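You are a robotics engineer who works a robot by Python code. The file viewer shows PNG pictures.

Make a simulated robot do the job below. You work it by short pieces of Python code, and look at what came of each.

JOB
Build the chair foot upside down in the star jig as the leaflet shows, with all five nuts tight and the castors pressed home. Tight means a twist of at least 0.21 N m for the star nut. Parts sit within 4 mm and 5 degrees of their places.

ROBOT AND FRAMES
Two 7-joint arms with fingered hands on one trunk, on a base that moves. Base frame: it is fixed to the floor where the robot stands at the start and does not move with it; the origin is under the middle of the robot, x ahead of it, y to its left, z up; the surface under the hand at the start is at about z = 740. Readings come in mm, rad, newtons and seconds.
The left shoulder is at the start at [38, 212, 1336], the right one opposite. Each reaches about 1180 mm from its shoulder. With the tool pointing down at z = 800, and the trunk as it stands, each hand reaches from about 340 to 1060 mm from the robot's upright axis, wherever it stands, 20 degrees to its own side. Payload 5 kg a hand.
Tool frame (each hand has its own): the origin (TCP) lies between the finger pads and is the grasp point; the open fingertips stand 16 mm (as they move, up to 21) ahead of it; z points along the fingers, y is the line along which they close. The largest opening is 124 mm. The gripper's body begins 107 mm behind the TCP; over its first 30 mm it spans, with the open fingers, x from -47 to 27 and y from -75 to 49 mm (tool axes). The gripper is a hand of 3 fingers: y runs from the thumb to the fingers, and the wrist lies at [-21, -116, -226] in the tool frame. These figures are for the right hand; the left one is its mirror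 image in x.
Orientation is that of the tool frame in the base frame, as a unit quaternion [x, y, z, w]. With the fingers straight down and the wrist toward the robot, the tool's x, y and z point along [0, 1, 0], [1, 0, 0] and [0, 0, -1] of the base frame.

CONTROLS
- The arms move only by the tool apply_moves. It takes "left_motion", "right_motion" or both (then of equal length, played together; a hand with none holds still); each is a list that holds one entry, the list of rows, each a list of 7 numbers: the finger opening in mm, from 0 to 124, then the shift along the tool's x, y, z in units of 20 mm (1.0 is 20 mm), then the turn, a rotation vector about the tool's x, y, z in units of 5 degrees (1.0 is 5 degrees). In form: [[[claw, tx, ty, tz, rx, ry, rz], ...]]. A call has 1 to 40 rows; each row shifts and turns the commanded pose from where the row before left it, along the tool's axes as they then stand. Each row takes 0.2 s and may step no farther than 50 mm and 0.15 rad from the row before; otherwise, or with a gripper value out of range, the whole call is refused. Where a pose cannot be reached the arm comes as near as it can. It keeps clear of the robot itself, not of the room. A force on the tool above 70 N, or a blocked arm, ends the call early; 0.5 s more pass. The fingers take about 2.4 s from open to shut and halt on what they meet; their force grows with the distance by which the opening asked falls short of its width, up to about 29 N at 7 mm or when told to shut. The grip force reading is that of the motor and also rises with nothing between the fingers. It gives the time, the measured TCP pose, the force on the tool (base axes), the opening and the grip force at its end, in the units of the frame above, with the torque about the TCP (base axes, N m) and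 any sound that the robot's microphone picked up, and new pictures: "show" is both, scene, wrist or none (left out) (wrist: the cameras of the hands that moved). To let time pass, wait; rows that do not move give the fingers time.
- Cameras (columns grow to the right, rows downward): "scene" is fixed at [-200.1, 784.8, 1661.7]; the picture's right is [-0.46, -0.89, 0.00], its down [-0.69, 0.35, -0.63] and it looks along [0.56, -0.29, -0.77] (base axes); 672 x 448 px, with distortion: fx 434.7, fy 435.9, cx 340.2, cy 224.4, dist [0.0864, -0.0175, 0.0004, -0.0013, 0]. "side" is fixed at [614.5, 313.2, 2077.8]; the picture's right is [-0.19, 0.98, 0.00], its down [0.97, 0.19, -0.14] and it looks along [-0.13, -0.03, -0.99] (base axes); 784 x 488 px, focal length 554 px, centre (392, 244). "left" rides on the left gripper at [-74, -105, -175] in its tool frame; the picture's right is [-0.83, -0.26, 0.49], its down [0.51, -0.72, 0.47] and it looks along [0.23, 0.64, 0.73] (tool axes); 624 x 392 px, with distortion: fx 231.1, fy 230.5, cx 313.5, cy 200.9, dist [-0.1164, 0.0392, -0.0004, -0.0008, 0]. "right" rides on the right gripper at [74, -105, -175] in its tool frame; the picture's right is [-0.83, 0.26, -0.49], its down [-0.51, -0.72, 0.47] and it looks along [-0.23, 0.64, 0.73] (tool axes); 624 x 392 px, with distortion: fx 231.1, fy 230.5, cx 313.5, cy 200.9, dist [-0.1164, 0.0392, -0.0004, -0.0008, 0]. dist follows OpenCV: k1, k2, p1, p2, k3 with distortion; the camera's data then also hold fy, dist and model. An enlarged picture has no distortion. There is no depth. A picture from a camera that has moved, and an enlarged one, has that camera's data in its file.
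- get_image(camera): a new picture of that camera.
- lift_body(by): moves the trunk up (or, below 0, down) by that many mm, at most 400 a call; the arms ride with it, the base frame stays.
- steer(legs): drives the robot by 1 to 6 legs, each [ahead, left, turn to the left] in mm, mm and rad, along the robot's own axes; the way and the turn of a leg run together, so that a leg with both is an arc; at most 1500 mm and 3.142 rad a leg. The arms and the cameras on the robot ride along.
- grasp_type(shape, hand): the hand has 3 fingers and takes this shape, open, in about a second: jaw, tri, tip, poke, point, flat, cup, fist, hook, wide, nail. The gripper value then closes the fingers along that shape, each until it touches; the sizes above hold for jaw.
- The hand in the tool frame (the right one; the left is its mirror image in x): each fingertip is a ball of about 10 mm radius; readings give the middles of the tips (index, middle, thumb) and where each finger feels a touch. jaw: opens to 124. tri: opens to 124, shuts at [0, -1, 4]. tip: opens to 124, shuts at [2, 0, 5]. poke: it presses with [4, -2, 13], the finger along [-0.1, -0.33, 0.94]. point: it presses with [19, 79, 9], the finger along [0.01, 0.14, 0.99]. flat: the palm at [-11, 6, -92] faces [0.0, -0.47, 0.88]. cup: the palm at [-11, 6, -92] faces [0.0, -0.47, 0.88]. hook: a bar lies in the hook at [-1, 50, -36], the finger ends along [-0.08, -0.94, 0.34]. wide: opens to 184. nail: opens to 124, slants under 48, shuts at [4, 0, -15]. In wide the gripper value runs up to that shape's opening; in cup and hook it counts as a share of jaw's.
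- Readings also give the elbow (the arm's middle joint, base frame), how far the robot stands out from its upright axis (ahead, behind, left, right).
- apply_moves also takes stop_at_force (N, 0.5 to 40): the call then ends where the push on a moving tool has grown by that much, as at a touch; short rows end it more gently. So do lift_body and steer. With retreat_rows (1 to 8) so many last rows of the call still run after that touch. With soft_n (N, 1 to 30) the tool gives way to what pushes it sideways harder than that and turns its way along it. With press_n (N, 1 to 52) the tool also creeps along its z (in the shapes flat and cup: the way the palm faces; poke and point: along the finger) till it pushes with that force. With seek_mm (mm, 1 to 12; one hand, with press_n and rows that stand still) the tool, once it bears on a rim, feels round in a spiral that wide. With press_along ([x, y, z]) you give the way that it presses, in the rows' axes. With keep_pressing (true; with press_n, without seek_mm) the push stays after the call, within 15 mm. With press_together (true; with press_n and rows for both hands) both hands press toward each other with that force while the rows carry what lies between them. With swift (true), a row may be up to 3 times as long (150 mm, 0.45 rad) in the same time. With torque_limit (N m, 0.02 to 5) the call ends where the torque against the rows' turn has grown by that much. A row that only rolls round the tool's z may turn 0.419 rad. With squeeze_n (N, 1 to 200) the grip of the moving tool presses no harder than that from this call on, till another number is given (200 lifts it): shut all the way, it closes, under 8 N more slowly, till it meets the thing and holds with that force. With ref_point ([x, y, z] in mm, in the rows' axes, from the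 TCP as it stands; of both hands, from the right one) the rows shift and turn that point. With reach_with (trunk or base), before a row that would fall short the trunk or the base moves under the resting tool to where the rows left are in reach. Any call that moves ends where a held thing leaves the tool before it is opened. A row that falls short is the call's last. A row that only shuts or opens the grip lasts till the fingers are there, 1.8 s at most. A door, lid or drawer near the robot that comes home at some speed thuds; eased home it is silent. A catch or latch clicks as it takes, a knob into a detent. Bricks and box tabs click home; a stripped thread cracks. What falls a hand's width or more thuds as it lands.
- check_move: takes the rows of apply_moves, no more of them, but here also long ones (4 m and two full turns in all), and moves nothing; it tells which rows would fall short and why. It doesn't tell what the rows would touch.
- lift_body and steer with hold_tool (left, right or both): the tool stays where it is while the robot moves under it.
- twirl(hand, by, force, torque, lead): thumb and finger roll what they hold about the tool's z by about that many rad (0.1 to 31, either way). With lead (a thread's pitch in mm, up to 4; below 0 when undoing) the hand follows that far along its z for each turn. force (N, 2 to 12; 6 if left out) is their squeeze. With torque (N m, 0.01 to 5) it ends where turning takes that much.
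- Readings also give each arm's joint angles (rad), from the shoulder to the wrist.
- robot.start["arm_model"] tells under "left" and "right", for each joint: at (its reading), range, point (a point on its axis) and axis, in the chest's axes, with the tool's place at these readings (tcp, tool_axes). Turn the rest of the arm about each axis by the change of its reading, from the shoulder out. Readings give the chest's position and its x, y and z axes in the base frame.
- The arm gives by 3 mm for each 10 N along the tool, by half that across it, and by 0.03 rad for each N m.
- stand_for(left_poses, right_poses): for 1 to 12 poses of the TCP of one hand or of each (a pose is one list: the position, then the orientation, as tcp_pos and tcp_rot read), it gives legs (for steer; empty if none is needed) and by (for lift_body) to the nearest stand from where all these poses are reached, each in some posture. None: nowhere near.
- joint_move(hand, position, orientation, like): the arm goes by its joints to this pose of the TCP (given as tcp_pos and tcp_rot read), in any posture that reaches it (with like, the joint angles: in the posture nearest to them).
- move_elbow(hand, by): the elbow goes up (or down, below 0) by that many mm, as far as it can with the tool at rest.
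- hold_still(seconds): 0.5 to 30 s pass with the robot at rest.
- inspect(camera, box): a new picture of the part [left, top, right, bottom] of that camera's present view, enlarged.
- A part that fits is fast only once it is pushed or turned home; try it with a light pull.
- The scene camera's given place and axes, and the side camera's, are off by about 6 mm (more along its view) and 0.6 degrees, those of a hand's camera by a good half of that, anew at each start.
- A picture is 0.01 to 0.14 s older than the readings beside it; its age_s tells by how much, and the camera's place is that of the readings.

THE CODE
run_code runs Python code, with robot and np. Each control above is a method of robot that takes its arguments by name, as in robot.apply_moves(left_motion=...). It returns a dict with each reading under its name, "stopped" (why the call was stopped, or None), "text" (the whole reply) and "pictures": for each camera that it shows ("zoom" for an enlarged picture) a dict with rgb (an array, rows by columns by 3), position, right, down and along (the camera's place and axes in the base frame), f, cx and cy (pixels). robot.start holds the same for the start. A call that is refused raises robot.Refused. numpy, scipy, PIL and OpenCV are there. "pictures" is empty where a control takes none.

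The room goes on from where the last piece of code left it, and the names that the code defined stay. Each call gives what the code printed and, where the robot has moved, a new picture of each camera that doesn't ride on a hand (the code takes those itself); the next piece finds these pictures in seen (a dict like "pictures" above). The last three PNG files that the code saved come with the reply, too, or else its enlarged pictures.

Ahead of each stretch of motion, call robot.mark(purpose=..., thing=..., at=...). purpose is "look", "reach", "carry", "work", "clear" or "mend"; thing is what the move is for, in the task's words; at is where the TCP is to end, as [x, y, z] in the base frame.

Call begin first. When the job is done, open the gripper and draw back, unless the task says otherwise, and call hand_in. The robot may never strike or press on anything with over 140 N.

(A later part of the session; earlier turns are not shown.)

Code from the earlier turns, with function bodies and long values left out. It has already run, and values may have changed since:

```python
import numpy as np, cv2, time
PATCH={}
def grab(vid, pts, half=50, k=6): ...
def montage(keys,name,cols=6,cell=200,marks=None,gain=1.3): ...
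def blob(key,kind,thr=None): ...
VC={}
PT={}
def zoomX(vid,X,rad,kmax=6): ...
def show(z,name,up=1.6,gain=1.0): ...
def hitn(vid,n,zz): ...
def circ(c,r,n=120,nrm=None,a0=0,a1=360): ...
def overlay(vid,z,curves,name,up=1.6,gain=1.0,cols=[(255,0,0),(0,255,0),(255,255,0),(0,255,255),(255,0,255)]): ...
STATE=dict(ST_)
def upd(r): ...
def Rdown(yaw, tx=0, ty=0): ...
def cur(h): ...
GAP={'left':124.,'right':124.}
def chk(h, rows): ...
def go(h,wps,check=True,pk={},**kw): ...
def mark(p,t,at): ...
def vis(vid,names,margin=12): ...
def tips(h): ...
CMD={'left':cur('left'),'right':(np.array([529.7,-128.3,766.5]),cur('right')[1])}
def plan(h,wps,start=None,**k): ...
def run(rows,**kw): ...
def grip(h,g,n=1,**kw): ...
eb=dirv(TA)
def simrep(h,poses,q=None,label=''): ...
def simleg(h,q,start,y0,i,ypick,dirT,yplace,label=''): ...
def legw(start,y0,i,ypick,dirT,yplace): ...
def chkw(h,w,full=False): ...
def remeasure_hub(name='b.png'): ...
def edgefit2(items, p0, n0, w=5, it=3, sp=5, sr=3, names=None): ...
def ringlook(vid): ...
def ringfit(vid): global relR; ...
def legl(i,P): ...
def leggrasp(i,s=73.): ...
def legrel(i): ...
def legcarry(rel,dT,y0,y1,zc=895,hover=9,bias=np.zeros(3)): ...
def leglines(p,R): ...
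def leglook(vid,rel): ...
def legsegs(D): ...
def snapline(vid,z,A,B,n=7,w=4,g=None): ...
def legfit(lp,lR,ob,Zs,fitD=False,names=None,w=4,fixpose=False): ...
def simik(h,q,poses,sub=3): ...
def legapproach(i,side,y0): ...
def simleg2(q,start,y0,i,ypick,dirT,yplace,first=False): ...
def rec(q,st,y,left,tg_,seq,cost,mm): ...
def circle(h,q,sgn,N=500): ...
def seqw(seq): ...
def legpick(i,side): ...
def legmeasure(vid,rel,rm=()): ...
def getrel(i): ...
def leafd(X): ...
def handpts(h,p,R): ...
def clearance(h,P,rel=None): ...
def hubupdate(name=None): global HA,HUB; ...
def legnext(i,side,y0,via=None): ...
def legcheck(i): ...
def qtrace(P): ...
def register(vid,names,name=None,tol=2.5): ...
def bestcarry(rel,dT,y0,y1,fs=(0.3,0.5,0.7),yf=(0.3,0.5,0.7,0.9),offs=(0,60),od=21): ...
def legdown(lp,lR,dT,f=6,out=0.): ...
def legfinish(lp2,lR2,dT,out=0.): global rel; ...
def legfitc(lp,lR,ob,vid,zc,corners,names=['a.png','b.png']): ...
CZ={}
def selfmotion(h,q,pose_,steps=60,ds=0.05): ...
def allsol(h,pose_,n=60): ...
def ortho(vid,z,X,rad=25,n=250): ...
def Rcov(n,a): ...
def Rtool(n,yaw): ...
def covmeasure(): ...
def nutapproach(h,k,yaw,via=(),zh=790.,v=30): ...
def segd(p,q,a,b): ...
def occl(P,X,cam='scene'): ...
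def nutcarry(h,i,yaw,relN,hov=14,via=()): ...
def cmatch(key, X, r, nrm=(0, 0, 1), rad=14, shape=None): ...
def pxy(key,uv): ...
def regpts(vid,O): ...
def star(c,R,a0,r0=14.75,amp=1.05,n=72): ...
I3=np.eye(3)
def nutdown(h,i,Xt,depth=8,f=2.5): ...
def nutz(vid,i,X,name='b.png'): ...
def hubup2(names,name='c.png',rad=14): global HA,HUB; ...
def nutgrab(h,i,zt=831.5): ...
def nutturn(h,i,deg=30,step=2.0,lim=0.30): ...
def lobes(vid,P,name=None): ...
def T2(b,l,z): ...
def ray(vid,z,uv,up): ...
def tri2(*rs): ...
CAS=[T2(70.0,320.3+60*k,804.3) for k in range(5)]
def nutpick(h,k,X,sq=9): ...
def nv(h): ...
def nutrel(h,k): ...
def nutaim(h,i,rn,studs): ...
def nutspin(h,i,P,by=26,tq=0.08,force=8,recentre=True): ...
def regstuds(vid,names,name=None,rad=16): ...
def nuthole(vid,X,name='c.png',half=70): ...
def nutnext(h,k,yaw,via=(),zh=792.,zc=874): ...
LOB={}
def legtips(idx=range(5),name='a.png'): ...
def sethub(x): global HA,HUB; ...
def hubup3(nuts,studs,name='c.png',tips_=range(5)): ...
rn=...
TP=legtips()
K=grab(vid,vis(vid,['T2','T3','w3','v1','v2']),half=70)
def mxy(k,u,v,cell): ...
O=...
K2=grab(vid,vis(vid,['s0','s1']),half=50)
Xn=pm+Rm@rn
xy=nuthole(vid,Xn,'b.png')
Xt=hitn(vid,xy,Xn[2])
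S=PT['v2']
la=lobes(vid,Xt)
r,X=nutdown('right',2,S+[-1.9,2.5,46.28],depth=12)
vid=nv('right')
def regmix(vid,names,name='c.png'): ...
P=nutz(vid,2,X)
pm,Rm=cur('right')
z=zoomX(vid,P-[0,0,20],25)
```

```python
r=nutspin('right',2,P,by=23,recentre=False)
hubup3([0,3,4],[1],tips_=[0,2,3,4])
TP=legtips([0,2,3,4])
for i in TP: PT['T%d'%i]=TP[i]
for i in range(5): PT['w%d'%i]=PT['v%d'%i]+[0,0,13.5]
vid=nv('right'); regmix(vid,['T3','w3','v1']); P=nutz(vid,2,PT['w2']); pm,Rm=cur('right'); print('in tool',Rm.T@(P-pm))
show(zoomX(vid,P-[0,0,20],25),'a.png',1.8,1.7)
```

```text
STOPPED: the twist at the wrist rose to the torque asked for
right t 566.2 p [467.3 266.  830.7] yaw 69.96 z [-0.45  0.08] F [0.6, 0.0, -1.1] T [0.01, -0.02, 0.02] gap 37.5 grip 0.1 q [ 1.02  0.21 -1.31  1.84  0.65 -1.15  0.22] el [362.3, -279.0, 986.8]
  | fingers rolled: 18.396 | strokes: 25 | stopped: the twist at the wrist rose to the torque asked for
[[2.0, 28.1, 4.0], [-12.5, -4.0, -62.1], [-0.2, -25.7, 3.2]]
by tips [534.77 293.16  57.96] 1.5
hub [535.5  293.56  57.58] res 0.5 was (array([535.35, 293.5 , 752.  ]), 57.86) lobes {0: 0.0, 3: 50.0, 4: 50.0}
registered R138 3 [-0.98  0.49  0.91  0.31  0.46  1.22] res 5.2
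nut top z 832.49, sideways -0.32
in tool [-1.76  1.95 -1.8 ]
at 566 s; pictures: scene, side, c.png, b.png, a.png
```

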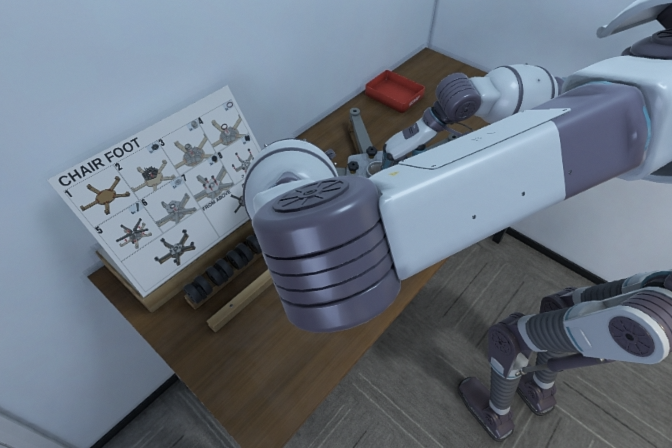

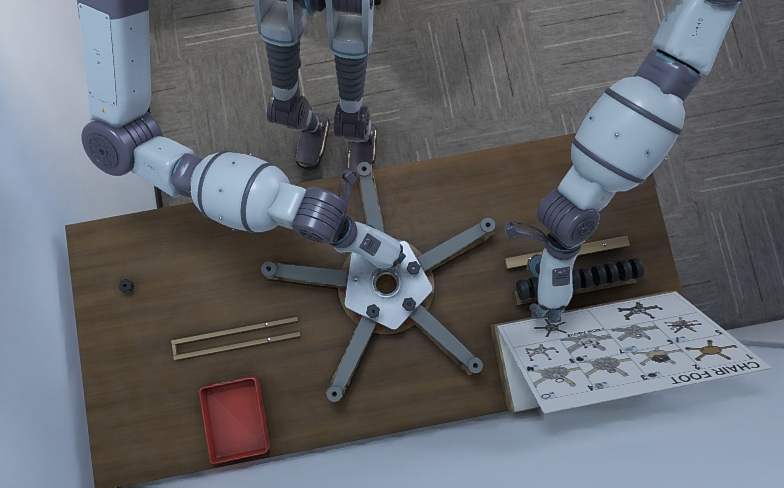

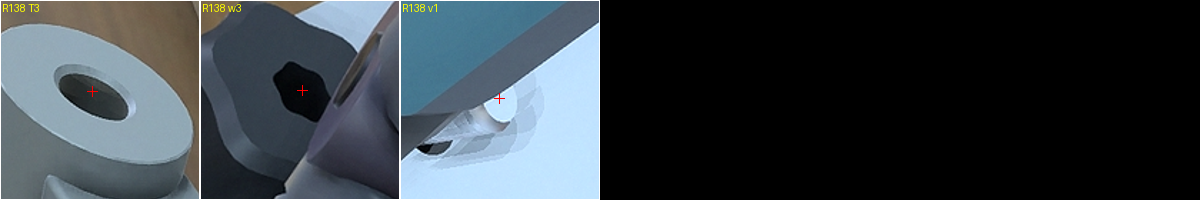

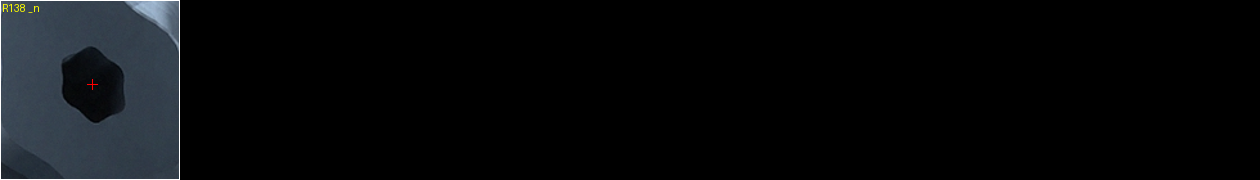

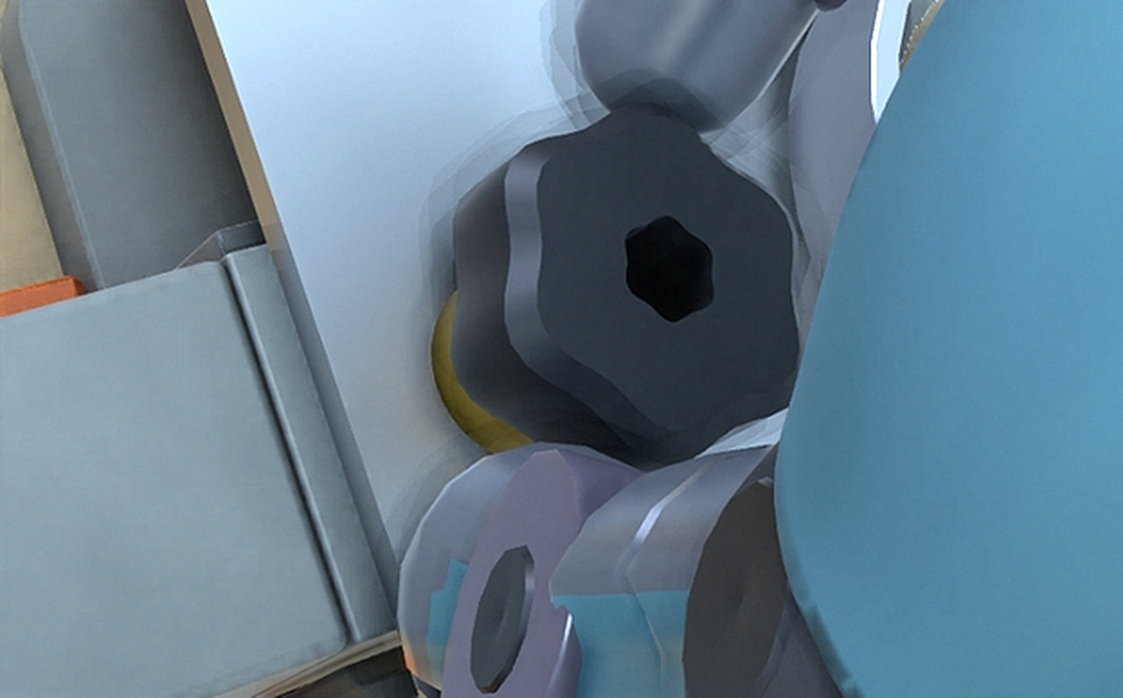

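```python
sethub([535.45,293.53,57.65])
p,R=CMD['right']
for yaw in (-31,29):
    Rg=Rdown(yaw); tg=np.r_[PT['n1'][:2],0]; a=np.r_[p[:2],874]
    for off in (0,80):
        w=[(a,None,44,32),((a+tg+[0,0,874])/2+off*eb,Rdown((70+yaw)/2),44,150),(tg+[0,0,874],Rg,44,55),(tg+[0,0,766],Rg,44)]
        rl,PL=plan('right',w,v=40); print(yaw,off,chk('right',rl),clearance('right',PL),len(rl)); simrep('right',PL)
```

```text
-31 0 every row is in reach (54, 'side', 6, 16) 21
 side wall: elbow 129 wrist 273; back wall wrist 494; elbow zmin 992; joint margin 0.35 (j4); err 0.0 end q [ 0.66  0.8  -0.76  1.85  0.21 -1.38  1.32] elbow [ 192. -537. 1019.]
-31 80 every row is in reach (57, 'side', 6, 16) 21
 side wall: elbow 132 wrist 273; back wall wrist 494; elbow zmin 992; joint margin 0.48 (j6); err 0.0 end q [ 0.66  0.79 -0.75  1.85  0.2  -1.38  1.32] elbow [ 191. -536. 1017.]
29 0 every row is in reach (-6, 'side', 6, 16) 21
 side wall: elbow 69 wrist 158; back wall wrist 494; elbow zmin 992; joint margin 0.43 (j4); err 0.0 end q [ 0.82  1.02 -0.96  1.74  0.94 -0.7   0.17] elbow [ 197. -605. 1111.]
29 80 every row is in reach (-3, 'side', 6, 17) 21
 side wall: elbow 72 wrist 158; back wall wrist 478; elbow zmin 992; joint margin 0.57 (j4); err 0.0 end q [ 0.81  1.02 -0.94  1.74  0.94 -0.71  0.16] elbow [ 195. -603. 1107.]
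at 566 s; pictures: scene, side
```

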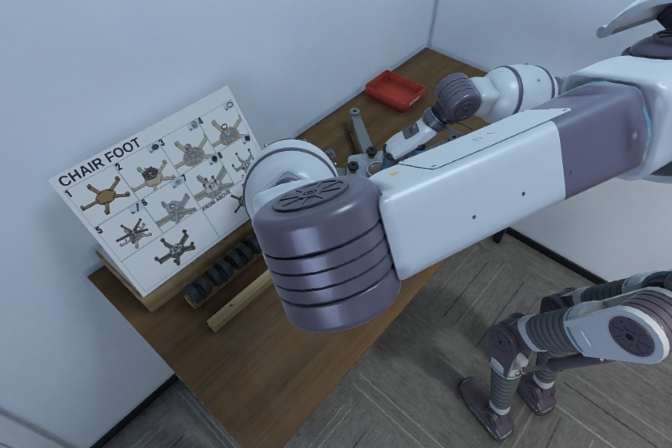

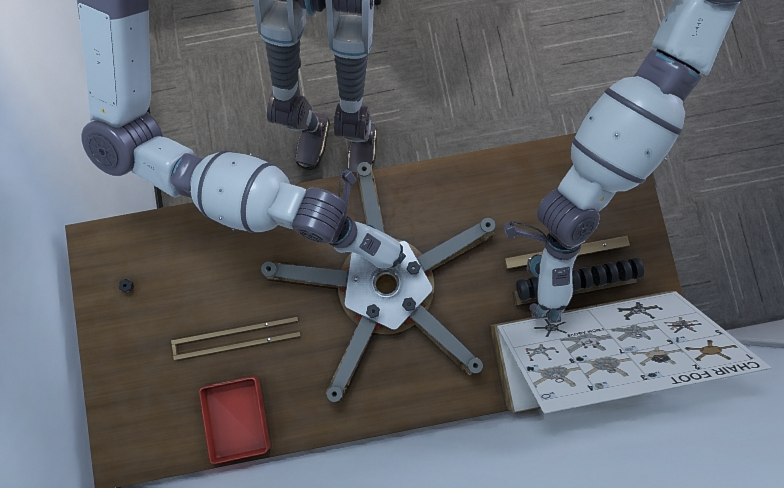

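```python
p,R=CMD['right']; a=np.r_[p[:2],874]; tg=np.r_[PT['n1'][:2],874]
Xh=nutnext('right',1,-31,via=[((a+tg)/2+80*eb,Rdown(15),44,150)])
hubup3([0,2,3,4],[1])
```

```text
right t 566.8 p [467.3 266.1 830.6] yaw 69.96 z [-0.45  0.08] F [1.2, -0.9, -0.2] T [-0.01, -0.01, -0.01] gap 42.8 grip 0.1 q [ 1.02  0.21 -1.31  1.84  0.65 -1.15  0.22] el [362.3, -279.0, 986.8]
  | left_mean force: [0.04, 0.09, 0.22] | right_mean force: [0.07, -0.07, -0.19] | right joints allow a turn about the tool's z of: [2.094, -3.316]
every row is in reach (58, 'side', 6, 16)
 side wall: elbow 133 wrist 273; back wall wrist 494; elbow zmin 992; joint margin 0.47 (j6); err 0.0 end q [ 0.67  0.81 -0.73  1.89  0.23 -1.42  1.3 ] elbow [ 193. -541. 1024.]
right t 571.2 p [ 655.2 -308.7  794.6] yaw -30.82 z [ 0.16 -0.04] F [-0.1, 0.1, 0.5] T [0.06, -0.01, 0.0] gap 43.3 grip 0.0 q [ 0.67  0.81 -0.72  1.89  0.23 -1.42  1.29] el [195.9, -540.3, 1025.0]
  | right joints allow a turn about the tool's z of: [0.873, -4.189]
[[1.1, 32.2, 4.9], [-13.2, -3.3, -56.9], [0.0, -33.1, 3.3]]
by hand cam [-0.98 -1.04 26.4 ] by side [-1.32 -1.6  26.43]
by tips [534.88 293.45  57.97] 1.8
hub [535.13 293.57  57.67] res 0.46 was (array([535.45, 293.53, 752.  ]), 57.65) lobes {0: 0.0, 3: 50.0, 4: 50.0, 2: 29.0}
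at 571 s; pictures: scene, side, b.png, a.png, c.png
```

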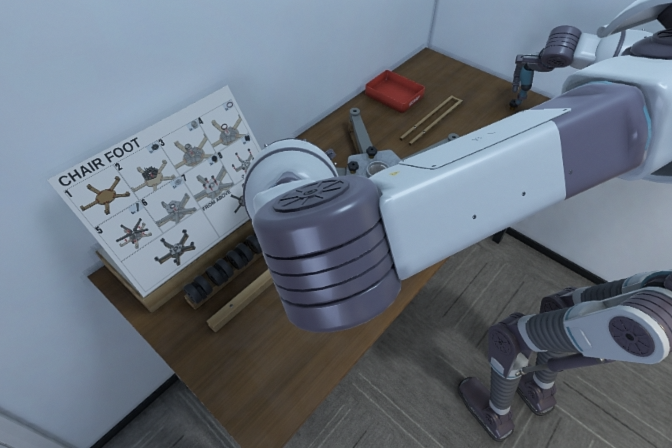

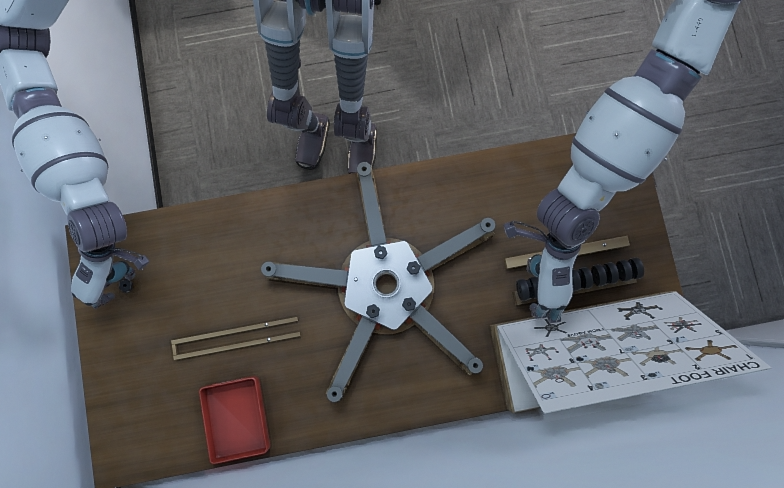

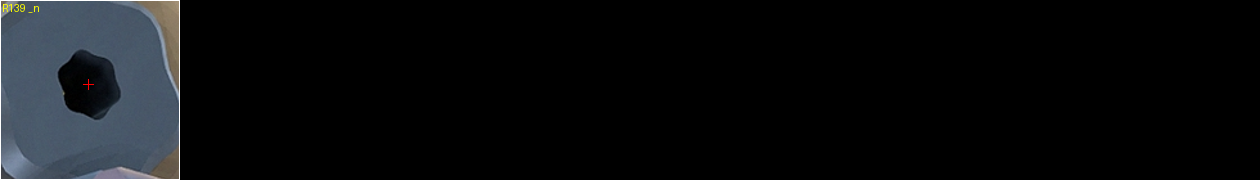

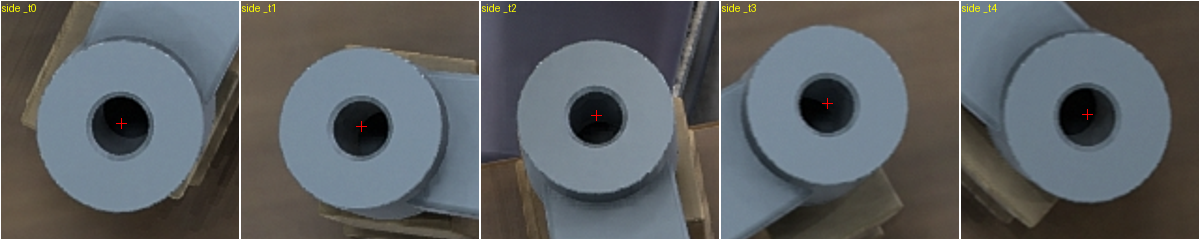

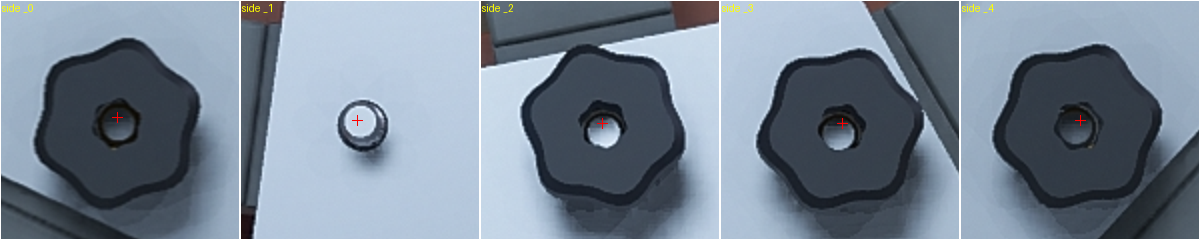

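```python
sethub([535.25,293.55,57.67])
for i in range(5): PT['w%d'%i]=PT['v%d'%i]+[0,0,13.5]
r=nutpick('right',1,(Xh+PT['n1'])/2)
if r is not None:
    rn,_=nutrel('right',1)
    r=nutcarry('right',1,15,rn,hov=19)
    if r is not None and not r['stopped']:
        vid=nv('right'); regmix(vid,['w2','w3','w4','w0']); pm,Rm=cur('right'); Xn=pm+Rm@rn; xy=nuthole(vid,Xn,'b.png'); Xt=hitn(vid,xy,Xn[2]); S=PT['v1']; print('off stud',Xt-S,'in tool',Rm.T@(Xt-pm))
        z=zoomX(vid,Xt-[0,0,20],25); la=lobes(vid,Xt); print(la)
        overlay(vid,z,[star(Xt-[0,0,1.5],I3,la),circ(Xt-[0,0,28],8.4),circ(S,2.85,40),circ(S-[0,0,14.4],5,40)],'a.png',1.8,1.7)
```

```text
right t 572.7 p [ 653.8 -308.6  767.4] yaw -30.77 z [0.26 0.01] F [-0.4, -0.1, 0.6] T [0.02, -0.01, 0.01] gap 43.3 grip 0.0 q [ 0.65  0.79 -0.73  1.85  0.2  -1.38  1.3 ] el [188.2, -535.3, 1013.7]
  | right joints allow a turn about the tool's z of: [0.873, -4.189]
right t 574.6 p [ 653.9 -308.6  767.6] yaw -30.77 z [0.26 0.01] F [-0.1, -0.6, -0.1] T [0.0, 0.03, 0.01] gap 25.6 grip 8.9 q [ 0.65  0.79 -0.73  1.85  0.2  -1.38  1.3 ] el [188.2, -535.3, 1013.7]
  | left_mean force: [-0.03, 0.26, 0.08] | right_mean force: [0.03, -0.13, 0.08] | right_touch: [[2.6, 13.7, 4.3], -, [-0.5, -14.0, 2.1]] | right joints allow a turn about the tool's z of: [0.873, -4.189]
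[[1.6, 20.9, 4.6], [-11.9, -4.1, -67.9], [-0.2, -22.8, 3.7]] nut in tool [-0.55 -0.08 -0.58]
by hand cam [ 1.41  1.77 -0.59] by side [-0.71 -0.36 -0.57]
every row is in reach (63, 'side', 6, 2)
 side wall: elbow 138 wrist 272; back wall wrist 504; elbow zmin 960; joint margin 0.33 (j6); err 0.0 end q [ 0.93  0.13 -1.21  1.88  0.11 -1.62  1.01] elbow [ 335. -243.  960.]
right t 578.9 p [537.8 221.9 866.4] yaw 14.95 z [0.16 0.02] F [0.5, 0.3, -0.5] T [0.0, 0.0, -0.01] gap 25.6 grip 9.0 q [ 0.94  0.13 -1.21  1.89  0.12 -1.62  1.02] el [337.6, -242.4, 963.8]
  | right_touch: [[2.7, 14.2, 5.6], -, [-1.7, -14.7, 2.9]] | right joints allow a turn about the tool's z of: [0.698, -4.189]
registered R141 4 [-0.21 -1.41 -0.08 -0.47  0.17 -0.27] res 0.2
off stud [-2.42  1.65 48.99] in tool [ 3.41  0.41 -0.59]
4.644597812868914
at 579 s; pictures: scene, side, c.png, b.png, a.png
```

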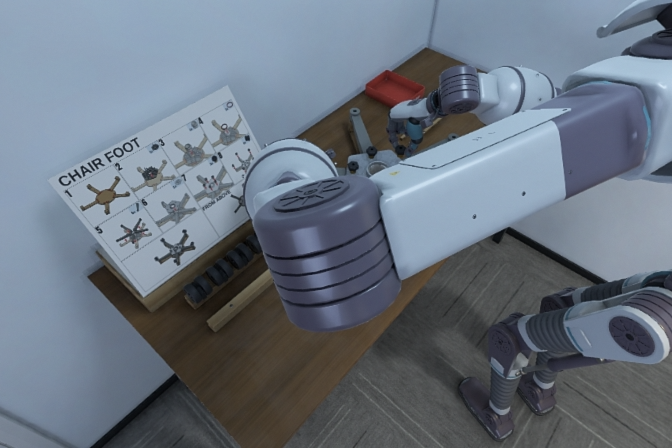

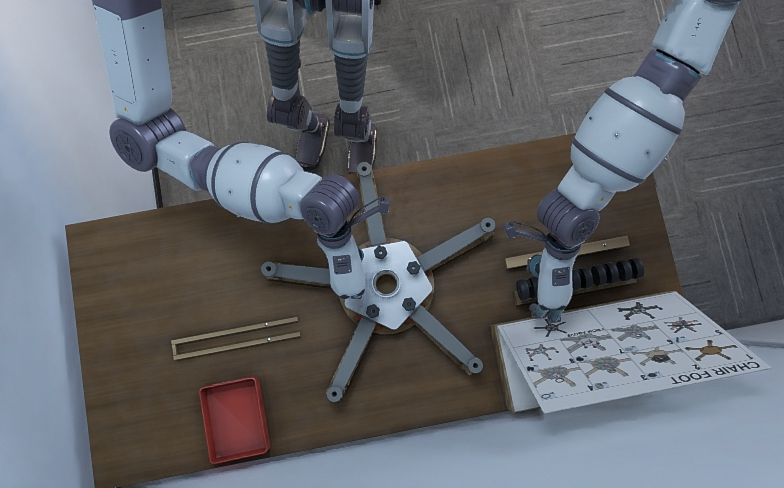

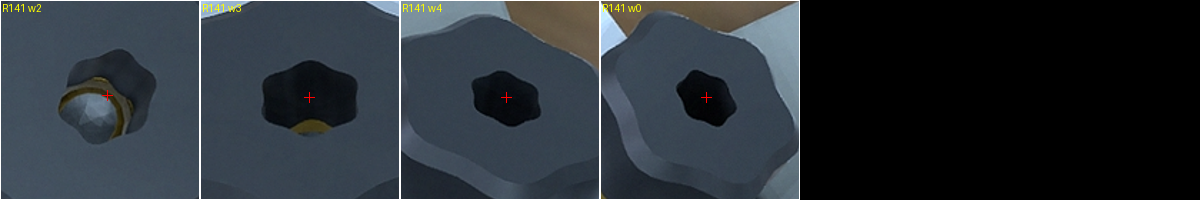

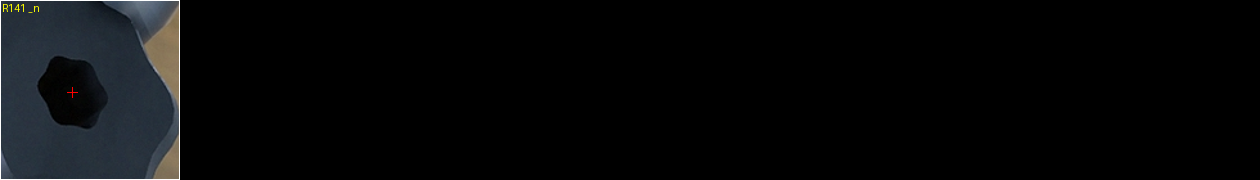

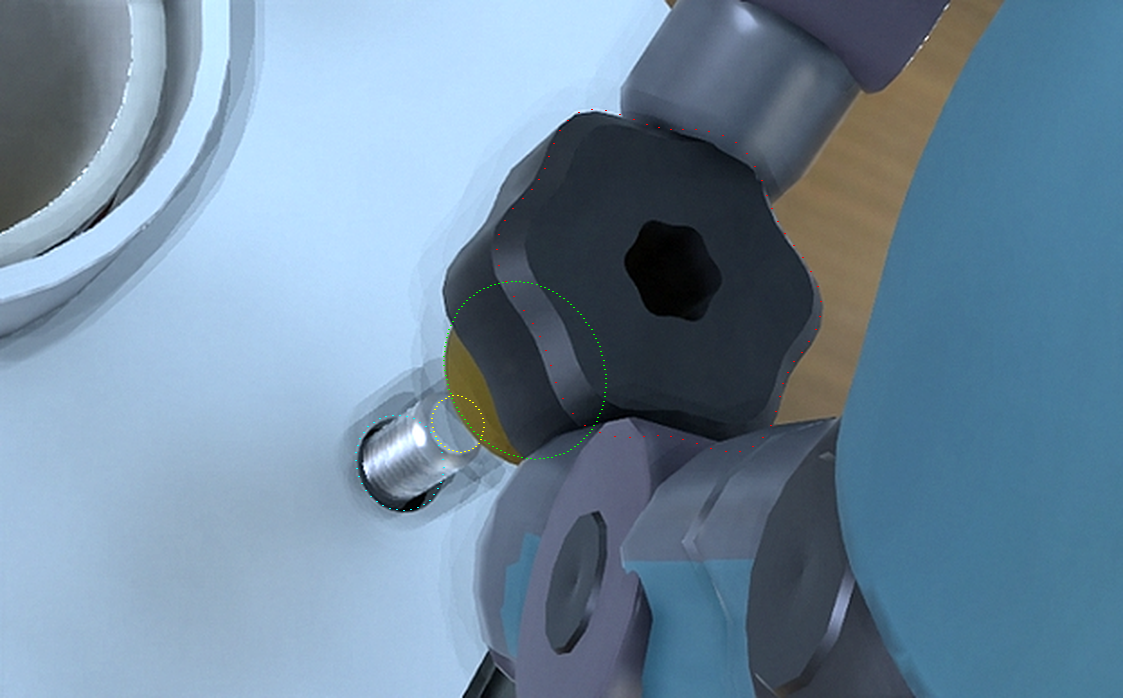

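```python
r,X=nutdown('right',1,Xt+Rm@[0,-0.4,0],depth=12)
vid=nv('right'); regmix(vid,['w2','w3','w4','w0']); P=nutz(vid,1,X); pm,Rm=cur('right'); print('in tool',Rm.T@(P-pm))
if r['stopped'] and 834.5<P[2]<838.5 and X[2]<840:
    loc=Rm.T@(P-pm)-[0.8,0.3,-1.0]; mark('work','star nut',pm+Rm@loc-[0,0,4])
    if np.linalg.norm(loc[:2])>1.6: r=run({'right':[[34,0,0,0,0,0,0],[34,*(loc*0.65/20),0,0,0]]}); pm,Rm=cur('right'); print('in tool',Rm.T@(P-pm))
    r=nutspin('right',1,P,by=23,recentre=False)
    hubup3([0,2,3,4],[],tips_=[0,2,3,4])
    for i in range(5): PT['w%d'%i]=PT['v%d'%i]+[0,0,13.5]
    vid=nv('right'); regmix(vid,['w2','w3','w4','w0']); P=nutz(vid,1,PT['w1']); pm,Rm=cur('right'); print('in tool',Rm.T@(P-pm)); LOB[1]=lobes(vid,P); print(LOB)
show(zoomX(vid,P-[0,0,20],25),'a.png',1.8,1.7)
```

```text
right t 580.1 p [539.8 218.6 847.4] yaw 14.95 z [ 0.43 -0.19] F [-0.6, 0.5, -0.8] T [-0.03, 0.01, 0.0] gap 25.6 grip 9.2 q [ 0.92  0.14 -1.22  1.86  0.1  -1.58  1.02] el [330.1, -247.0, 958.4]
  | right_touch: [[3.6, 14.0, 5.4], -, [-0.8, -14.5, 3.1]] | right joints allow a turn about the tool's z of: [1.222, -4.189]
left over [0.81 1.75 0.  ] bottom z 819.9769993694597
STOPPED: stopped in row 8 (right hand): the force on the tool changed by as much as was asked; the commanded pose now lies on the row's line, as far along as the tool got
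right t 582.2 p [540.1 219.5 835.1] yaw 14.95 z [ 0.34 -0.12] F [0.4, -1.0, 0.2] T [0.02, -0.02, -0.01] gap 24.4 grip 5.3 q [ 0.91  0.14 -1.22  1.84  0.09 -1.56  1.02] el [329.9, -245.5, 953.4]
  | right_touch: [[3.4, 14.2, 5.6], -, [-1.1, -15.2, 3.3]] | right joints allow a turn about the tool's z of: [1.222, -4.189] | stopped in row 8 (right hand): the force on the tool changed by as much as was asked; the commanded pose now lies on the row's line, as far along as the tool got
nut top [539.22 222.8  835.68] bottom z 807.6824109707184 offset [-0.51 -0.86]
registered R142 4 [ 0.53 -1.46 -0.84 -1.    0.21 -1.01] res 0.5
nut top z 836.51, sideways 0.04
in tool [ 4.07  0.7  -1.42]
right t 583.9 p [541.6 223.  835.9] yaw 15.11 z [ 0.34 -0.12] F [0.3, 0.2, 0.1] T [0.01, -0.02, 0.0] gap 33.5 grip 0.1 q [ 0.91  0.14 -1.22  1.84  0.09 -1.56  1.02] el [327.6, -244.1, 953.3]
  | right joints allow a turn about the tool's z of: [1.222, -4.189]
in tool [ 1.08 -1.65 -0.62]
STOPPED: the twist at the wrist rose to the torque asked for
right t 635.8 p [542.2 223.  832.5] yaw 15.11 z [ 0.34 -0.12] F [0.4, -0.6, -0.5] T [-0.01, -0.08, 0.0] gap 32.1 grip 0.1 q [ 0.91  0.14 -1.23  1.83  0.08 -1.55  1.02] el [326.0, -243.4, 953.7]
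  | left_mean force: [-0.09, -0.09, 0.15] | right_mean force: [0.52, -0.22, -0.01] | fingers rolled: 19.967 | strokes: 25 | stopped: the twist at the wrist rose to the torque asked for
[[0.6, 24.9, 4.8], [-12.2, -4.6, -60.7], [1.2, -27.7, 3.4]]
by tips [534.74 293.18  57.95] 1.4
hub [534.92 293.82  57.15] res 0.38 was (array([535.25, 293.55, 752.  ]), 57.67) lobes {0: -1.0, 3: 50.0, 4: 50.0, 2: 29.0}
registered R143 4 [-2.29 -1.19  2.42 -2.1  -0.01  0.97] res 0.9
nut top z 831.94, sideways 0.03
in tool [ 1.73 -3.1   0.54]
{0: -1.0, 3: 50.0, 4: 50.0, 2: 29.0, 1: np.float64(21.37599801279222)}
at 636 s; pictures: scene, side, c.png, b.png, a.png
```

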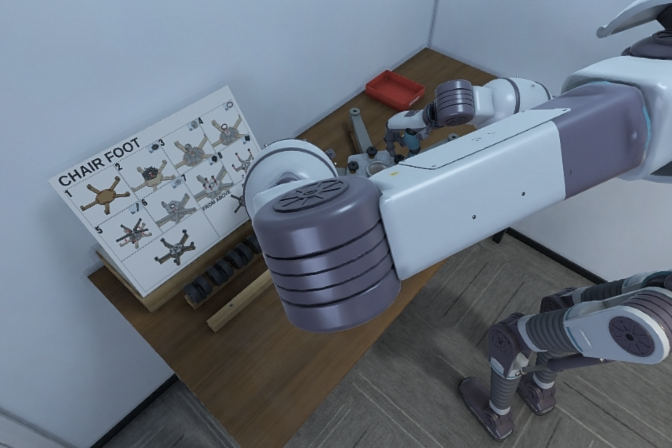

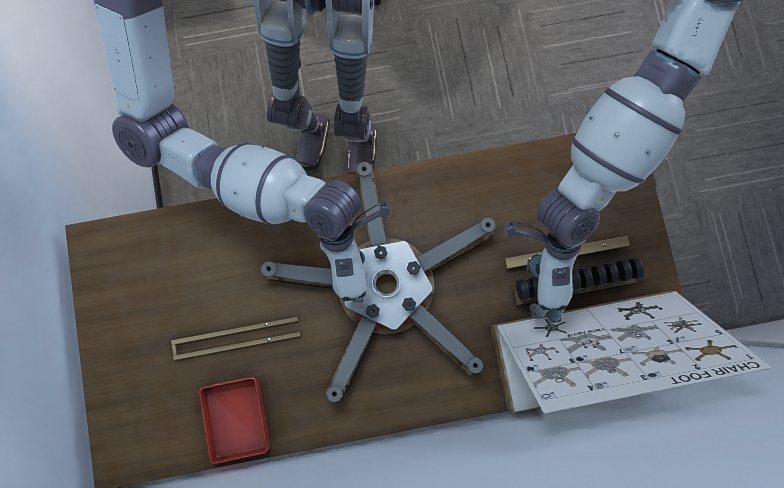

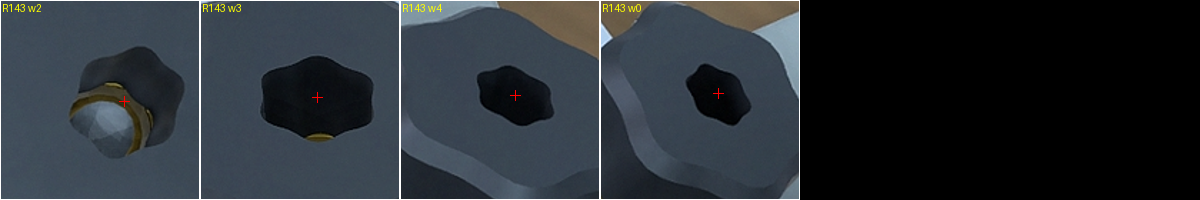

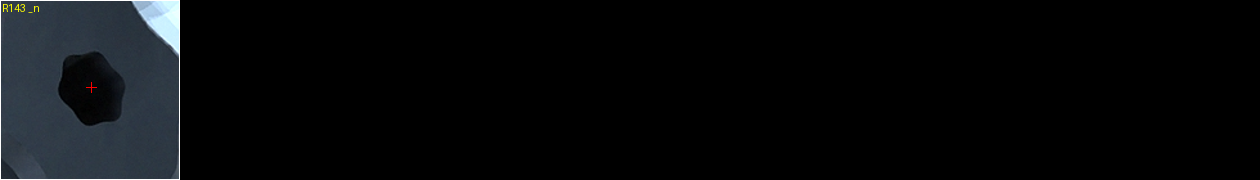

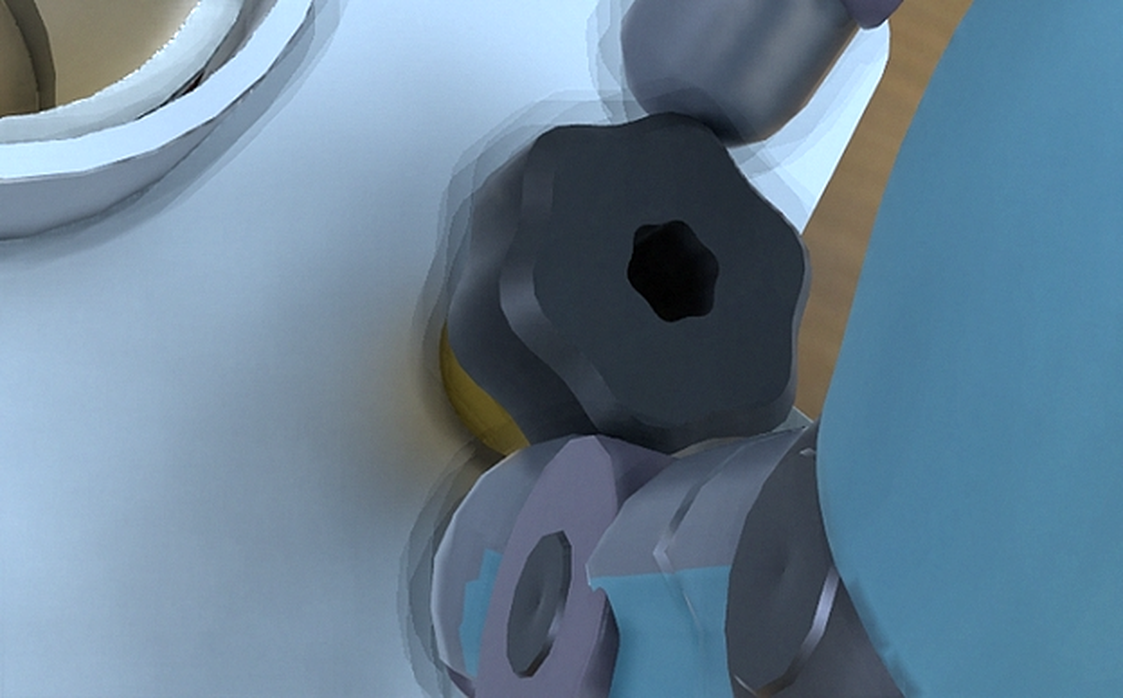

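```python
p,R=CMD['right']; mark('clear','star nut',p+[0,0,25]); r=grip('right',42,1)
r=go('right',[(p+[0,0,25],Rdown(30),50)],pk=dict(v=14,acc=0.5))
mark('reach','star nut',np.r_[PT['v1'][:2],830]); r=upd(robot.grasp_type(shape='tri',hand='right')); GAP['right']=124
hubup3([0,2,3,4],[],tips_=[0,2,3,4]); 
for i in range(5): PT['w%d'%i]=PT['v%d'%i]+[0,0,13.5]
pm,Rm=cur('right'); off=CMD['right'][0]-pm; t=np.r_[PT['v1'][:2],847]-Rdown(30)@[0,2.2,0]+off*0.8
r=go('right',[(t,Rdown(30),44)],pk=dict(v=10,acc=0.6)); print(STATE['right_fingertips'])
def nutloc(h,i,names):
    vid=nv(h); pm,Rm=cur(h); xy=nuthole(vid,PT['w%d'%i],'b.png'); Xh=hitn(vid,xy,831.6); print('nut in tool: hand cam',Rm.T@(Xh-pm),'side cam',Rm.T@(PT['w%d'%i]-pm)); return (Xh+PT['w%d'%i])/2,vid
Xw,vid=nutloc('right',1,[])
z=zoomX(vid,Xw,35); overlay(vid,z,[np.array([t]) for t in tips('right')],'a.png',1.8,1.5)
```

```text
right t 636.4 p [542.1 223.  832.5] yaw 15.11 z [ 0.34 -0.12] F [-0.1, -0.1, -0.3] T [0.0, 0.03, 0.01] gap 41.7 grip 0.1 q [ 0.91  0.14 -1.23  1.83  0.08 -1.55  1.02] el [326.0, -243.4, 953.7]
  | left_mean force: [0.06, -0.24, 0.07] | right_mean force: [0.11, 0.0, -0.13] | right joints allow a turn about the tool's z of: [1.222, -4.189]
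right t 637.5 p [540.3 223.5 858.7] yaw 30.25 z [-0.26  0.01] F [0.1, 0.2, 0.1] T [0.0, -0.01, 0.0] gap 48.6 grip 0.1 q [ 0.96  0.19 -1.22  1.88  0.27 -1.44  0.81] el [347.2, -267.9, 973.7]
  | right joints allow a turn about the tool's z of: [1.396, -4.014]
by tips [534.7  293.12  57.93] 1.4
hub [535.04 294.44  57.86] res 0.97 was (array([534.92, 293.82, 752.  ]), np.float64(57.147210407544726)) lobes {0: 4.0, 3: 50.0, 4: 51.0, 2: 28.0, 1: np.float64(21.37599801279222)}
right t 641.5 p [538.4 221.  848.4] yaw 30.00 z [-0.06 -0.1 ] F [1.0, 0.2, 1.1] T [0.01, -0.01, 0.04] gap 43.9 grip 0.0 q [ 0.96  0.2  -1.23  1.87  0.25 -1.43  0.83] el [344.5, -272.7, 971.6]
  | right joints allow a turn about the tool's z of: [1.396, -4.014]
[[11.7, 31.2, 5.5], [-12.3, 31.8, 5.3], [0.4, -33.3, 3.2]]
nut in tool: hand cam [ 1.82  0.45 16.8 ] side cam [ 1.41  2.1  16.89]
at 642 s; pictures: scene, side, c.png, b.png, a.png
```

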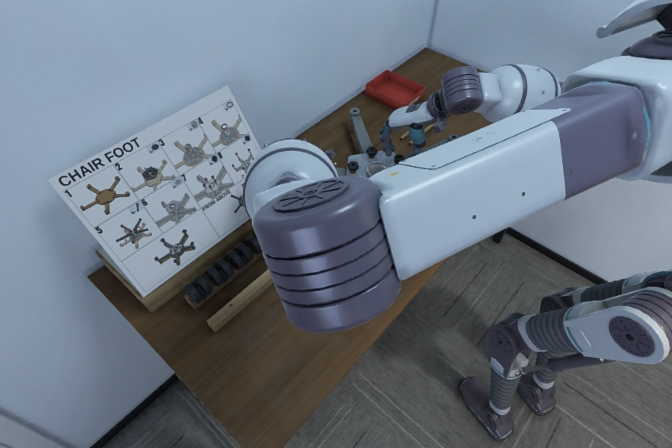

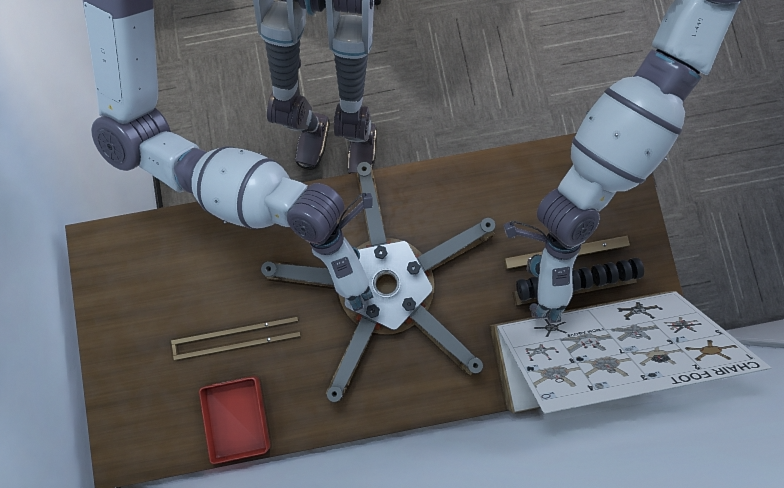

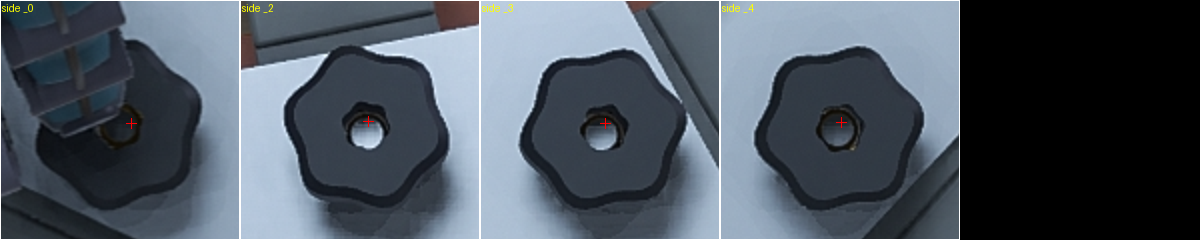

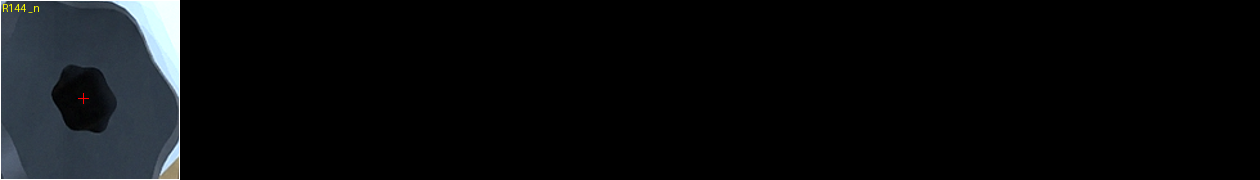

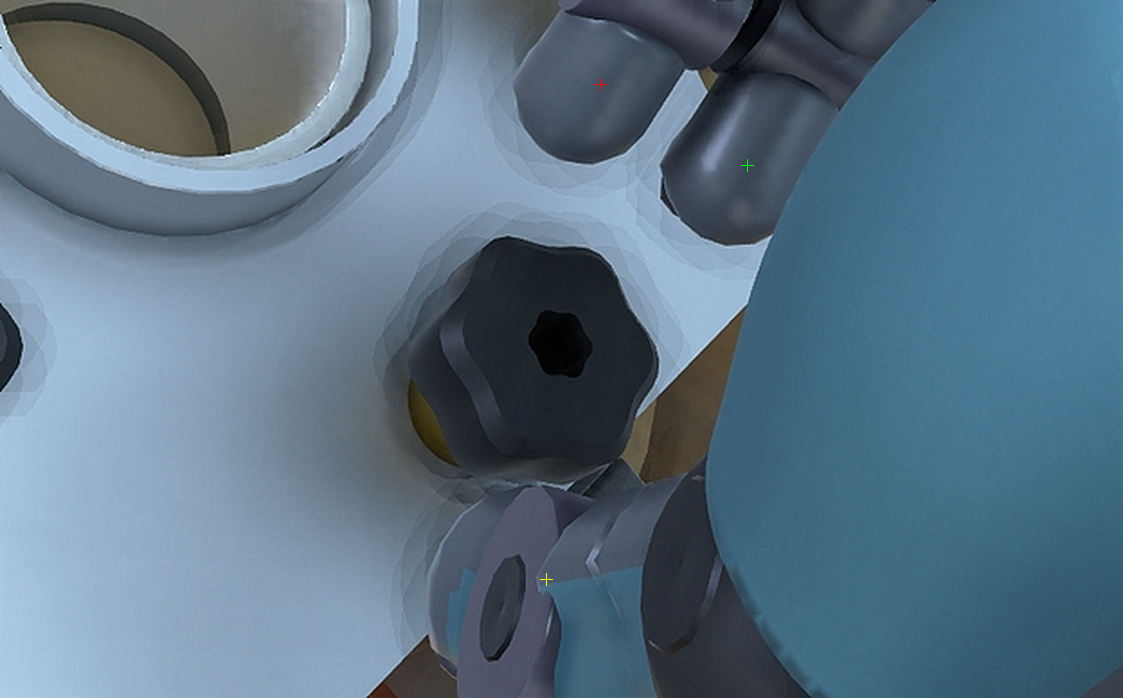

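```python
def nutgrab(h,X):
    pm,Rm=cur(h); d=Rm@(Rm.T@(X-pm)-np.array([0,2.2,-1.3])); t=CMD[h][0]+d*[0.85,0.85,1]
    mark('reach','star nut',pm+d)
    rows,_=plan(h,[(t-d*[0,0,0.55],None,None,3),(t,None,None)],v=8,acc=0.5)
    for q in rows: q[0]=44.
    r=run({h:rows},stop_at_force=4)
    if r['stopped']: return None
    r=grip(h,0,4,squeeze_n=28)
    if r[h+'_grip_force']<15: r=grip(h,0,2)
    pm,Rm=cur(h); print(STATE[h+'_fingertips'],'nut in tool',Rm.T@(X-pm)); return r
def tighten(h,i,X,vid,deg=34):
    l0=lobes(vid,X); r=nutgrab(h,X)
    if r is None: return None
    r=nutturn(h,i,deg)
    v2=nv(h); xy=nuthole(v2,X,'b.png'); X2=hitn(v2,xy,831.6); l1=lobes(v2,X2); print('lobes before %.1f after %.1f'%(l0,l1),'sound' in r['text'] and r['text'][-300:])
    show(zoomX(v2,X2,35),'a.png',1.8,1.5); return r
r=tighten('right',1,Xw,vid)
```

```text
right t 642.7 p [534.9 222.7 827.7] yaw 30.00 z [-0.06 -0.1 ] F [0.7, 0.6, -0.3] T [-0.03, 0.03, -0.02] gap 44.0 grip 0.1 q [ 0.94  0.2  -1.24  1.85  0.23 -1.4   0.83] el [336.4, -272.7, 965.1]
  | right joints allow a turn about the tool's z of: [1.396, -3.84]
right t 645.1 p [534.  223.1 827.3] yaw 30.00 z [-0.06 -0.1 ] F [-2.7, 0.8, 1.1] T [0.03, -0.04, 0.08] gap 21.2 grip 28.3 q [ 0.94  0.2  -1.24  1.85  0.23 -1.4   0.83] el [337.1, -278.1, 965.8]
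  | left_mean force: [-0.04, -0.03, 0.06] | right_mean force: [-0.52, 0.53, 0.13] | right_touch: [[8.1, 15.1, 4.8], [-10.2, 16.4, 4.0], [-0.9, -9.3, 3.0]] | right joints allow a turn about the tool's z of: [1.396, -3.84]
[[13.0, 19.1, 4.5], [-12.9, 23.8, 4.7], [0.7, -16.4, 2.5]] nut in tool [-2.43  4.   -4.25]
right t 649.6 p [535.3 224.3 827.5] yaw -3.40 z [-0.24  0.25] F [-1.0, 2.9, 0.1] T [0.03, -0.04, 0.24] gap 20.6 grip 27.7 q [ 0.85  0.05 -1.2   1.78 -0.07 -1.74  1.24] el [304.5, -204.5, 938.8]
  | right_touch: [[6.6, 14.4, 4.8], [-11.3, 17.3, 4.1], [-1.0, -9.1, 3.3]] | right joints allow a turn about the tool's z of: [0.873, -4.538]
[[13.5, 17.9, 4.2], [-12.9, 23.8, 4.7], [0.0, -15.8, 3.3]]
lobes before 21.1 after -10.0 False
at 650 s; pictures: scene, side, b.png, a.png
```

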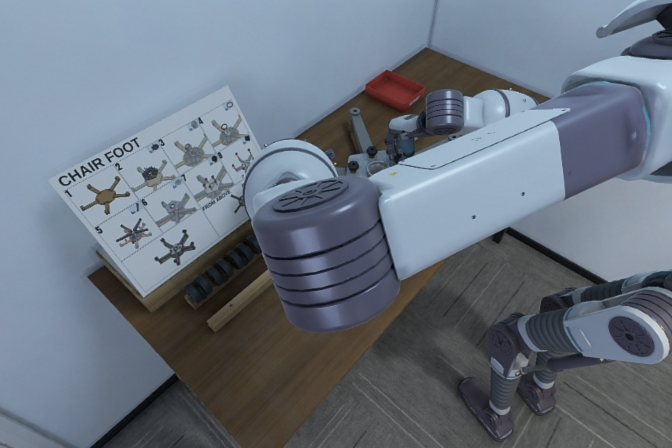

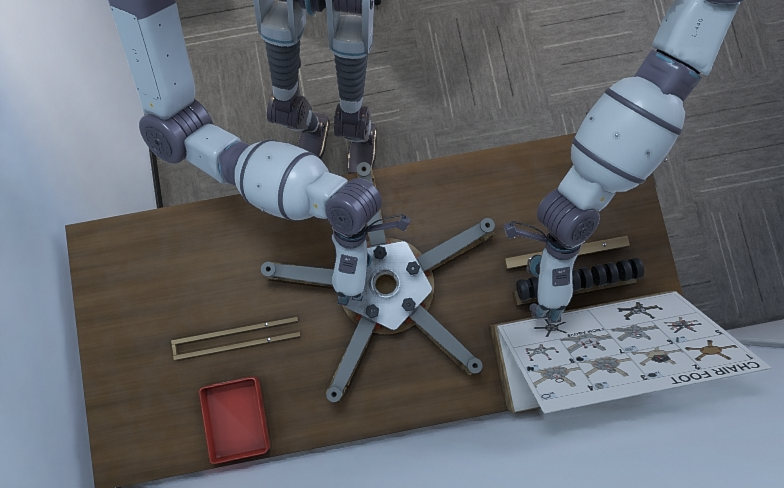

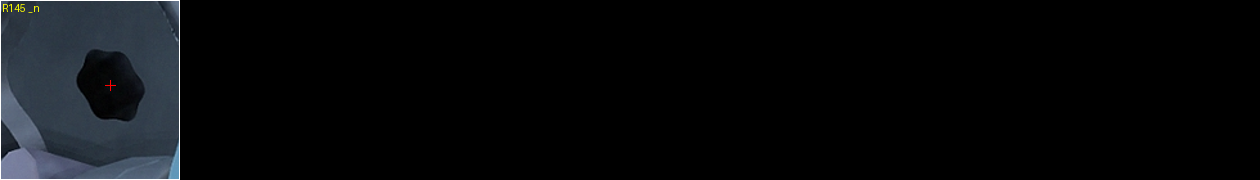

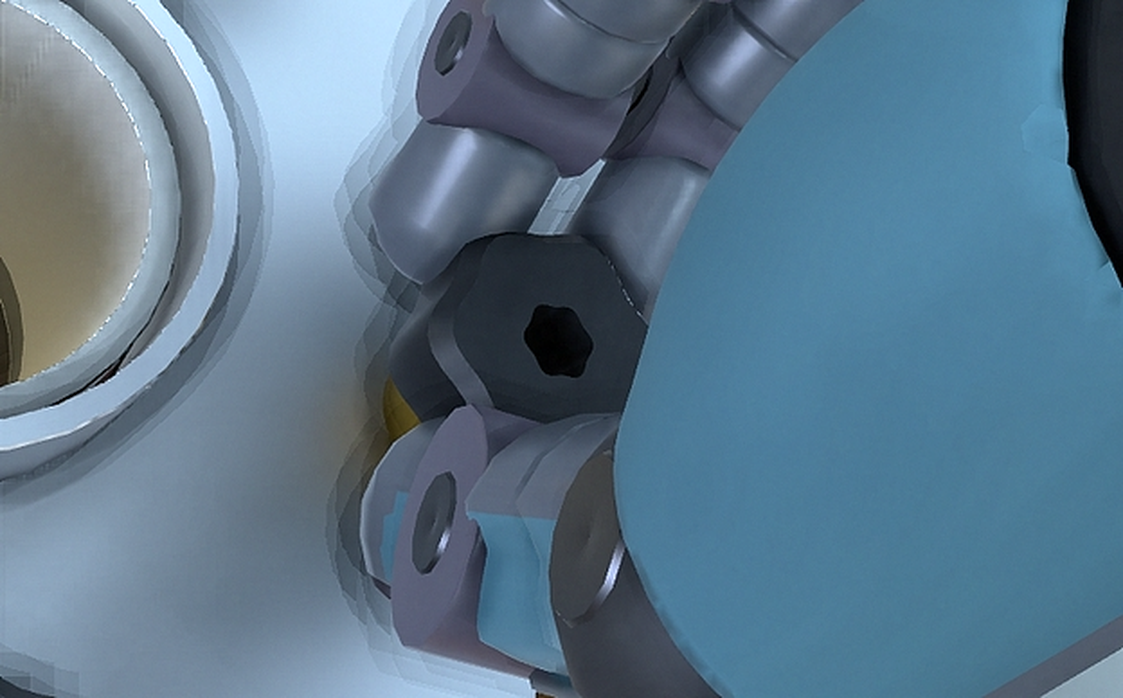

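```python
r=nutturn('right',1,24,lim=0.09)
def tq(h,i):
    pm,Rm=cur(h); F=np.array(STATE[h+'_wrist_force']); T=np.array(STATE[h+'_torque']); return (T+np.cross((pm-PT['w%d'%i])/1000,F))[2]
print('torque about stud',tq('right',1),[k for k in r if 'sound' in k])
vid=nv('right'); xy=nuthole(vid,PT['w1'],'b.png'); X2=hitn(vid,xy,831.6); print('lobes',lobes(vid,X2))
```

```text
STOPPED: stopped in row 11 (right hand): the torque grew by the amount asked; the commanded pose is now the measured one
right t 653.4 p [536.2 226.9 827.6] yaw -24.08 z [ 0.22 -0.13] F [-0.8, 1.5, 0.7] T [-0.01, -0.07, 0.24] gap 20.5 grip 27.8 q [ 0.88 -0.03 -1.23  1.69 -0.11 -1.95  1.54] el [315.4, -161.1, 947.8]
  | right_touch: [[7.8, 14.6, 3.7], [-10.9, 18.1, 4.3], [0.7, -9.2, 3.3]] | right joints allow a turn about the tool's z of: [0.524, -4.887] | stopped in row 11 (right hand): the torque grew by the amount asked; the commanded pose is now the measured one
[[13.4, 18.6, 3.9], [-12.1, 24.6, 5.2], [1.3, -15.7, 2.8]]
torque about stud 0.23797406929195114 []
lobes -29.734025243018863
at 653 s; pictures: scene, side, b.png
```

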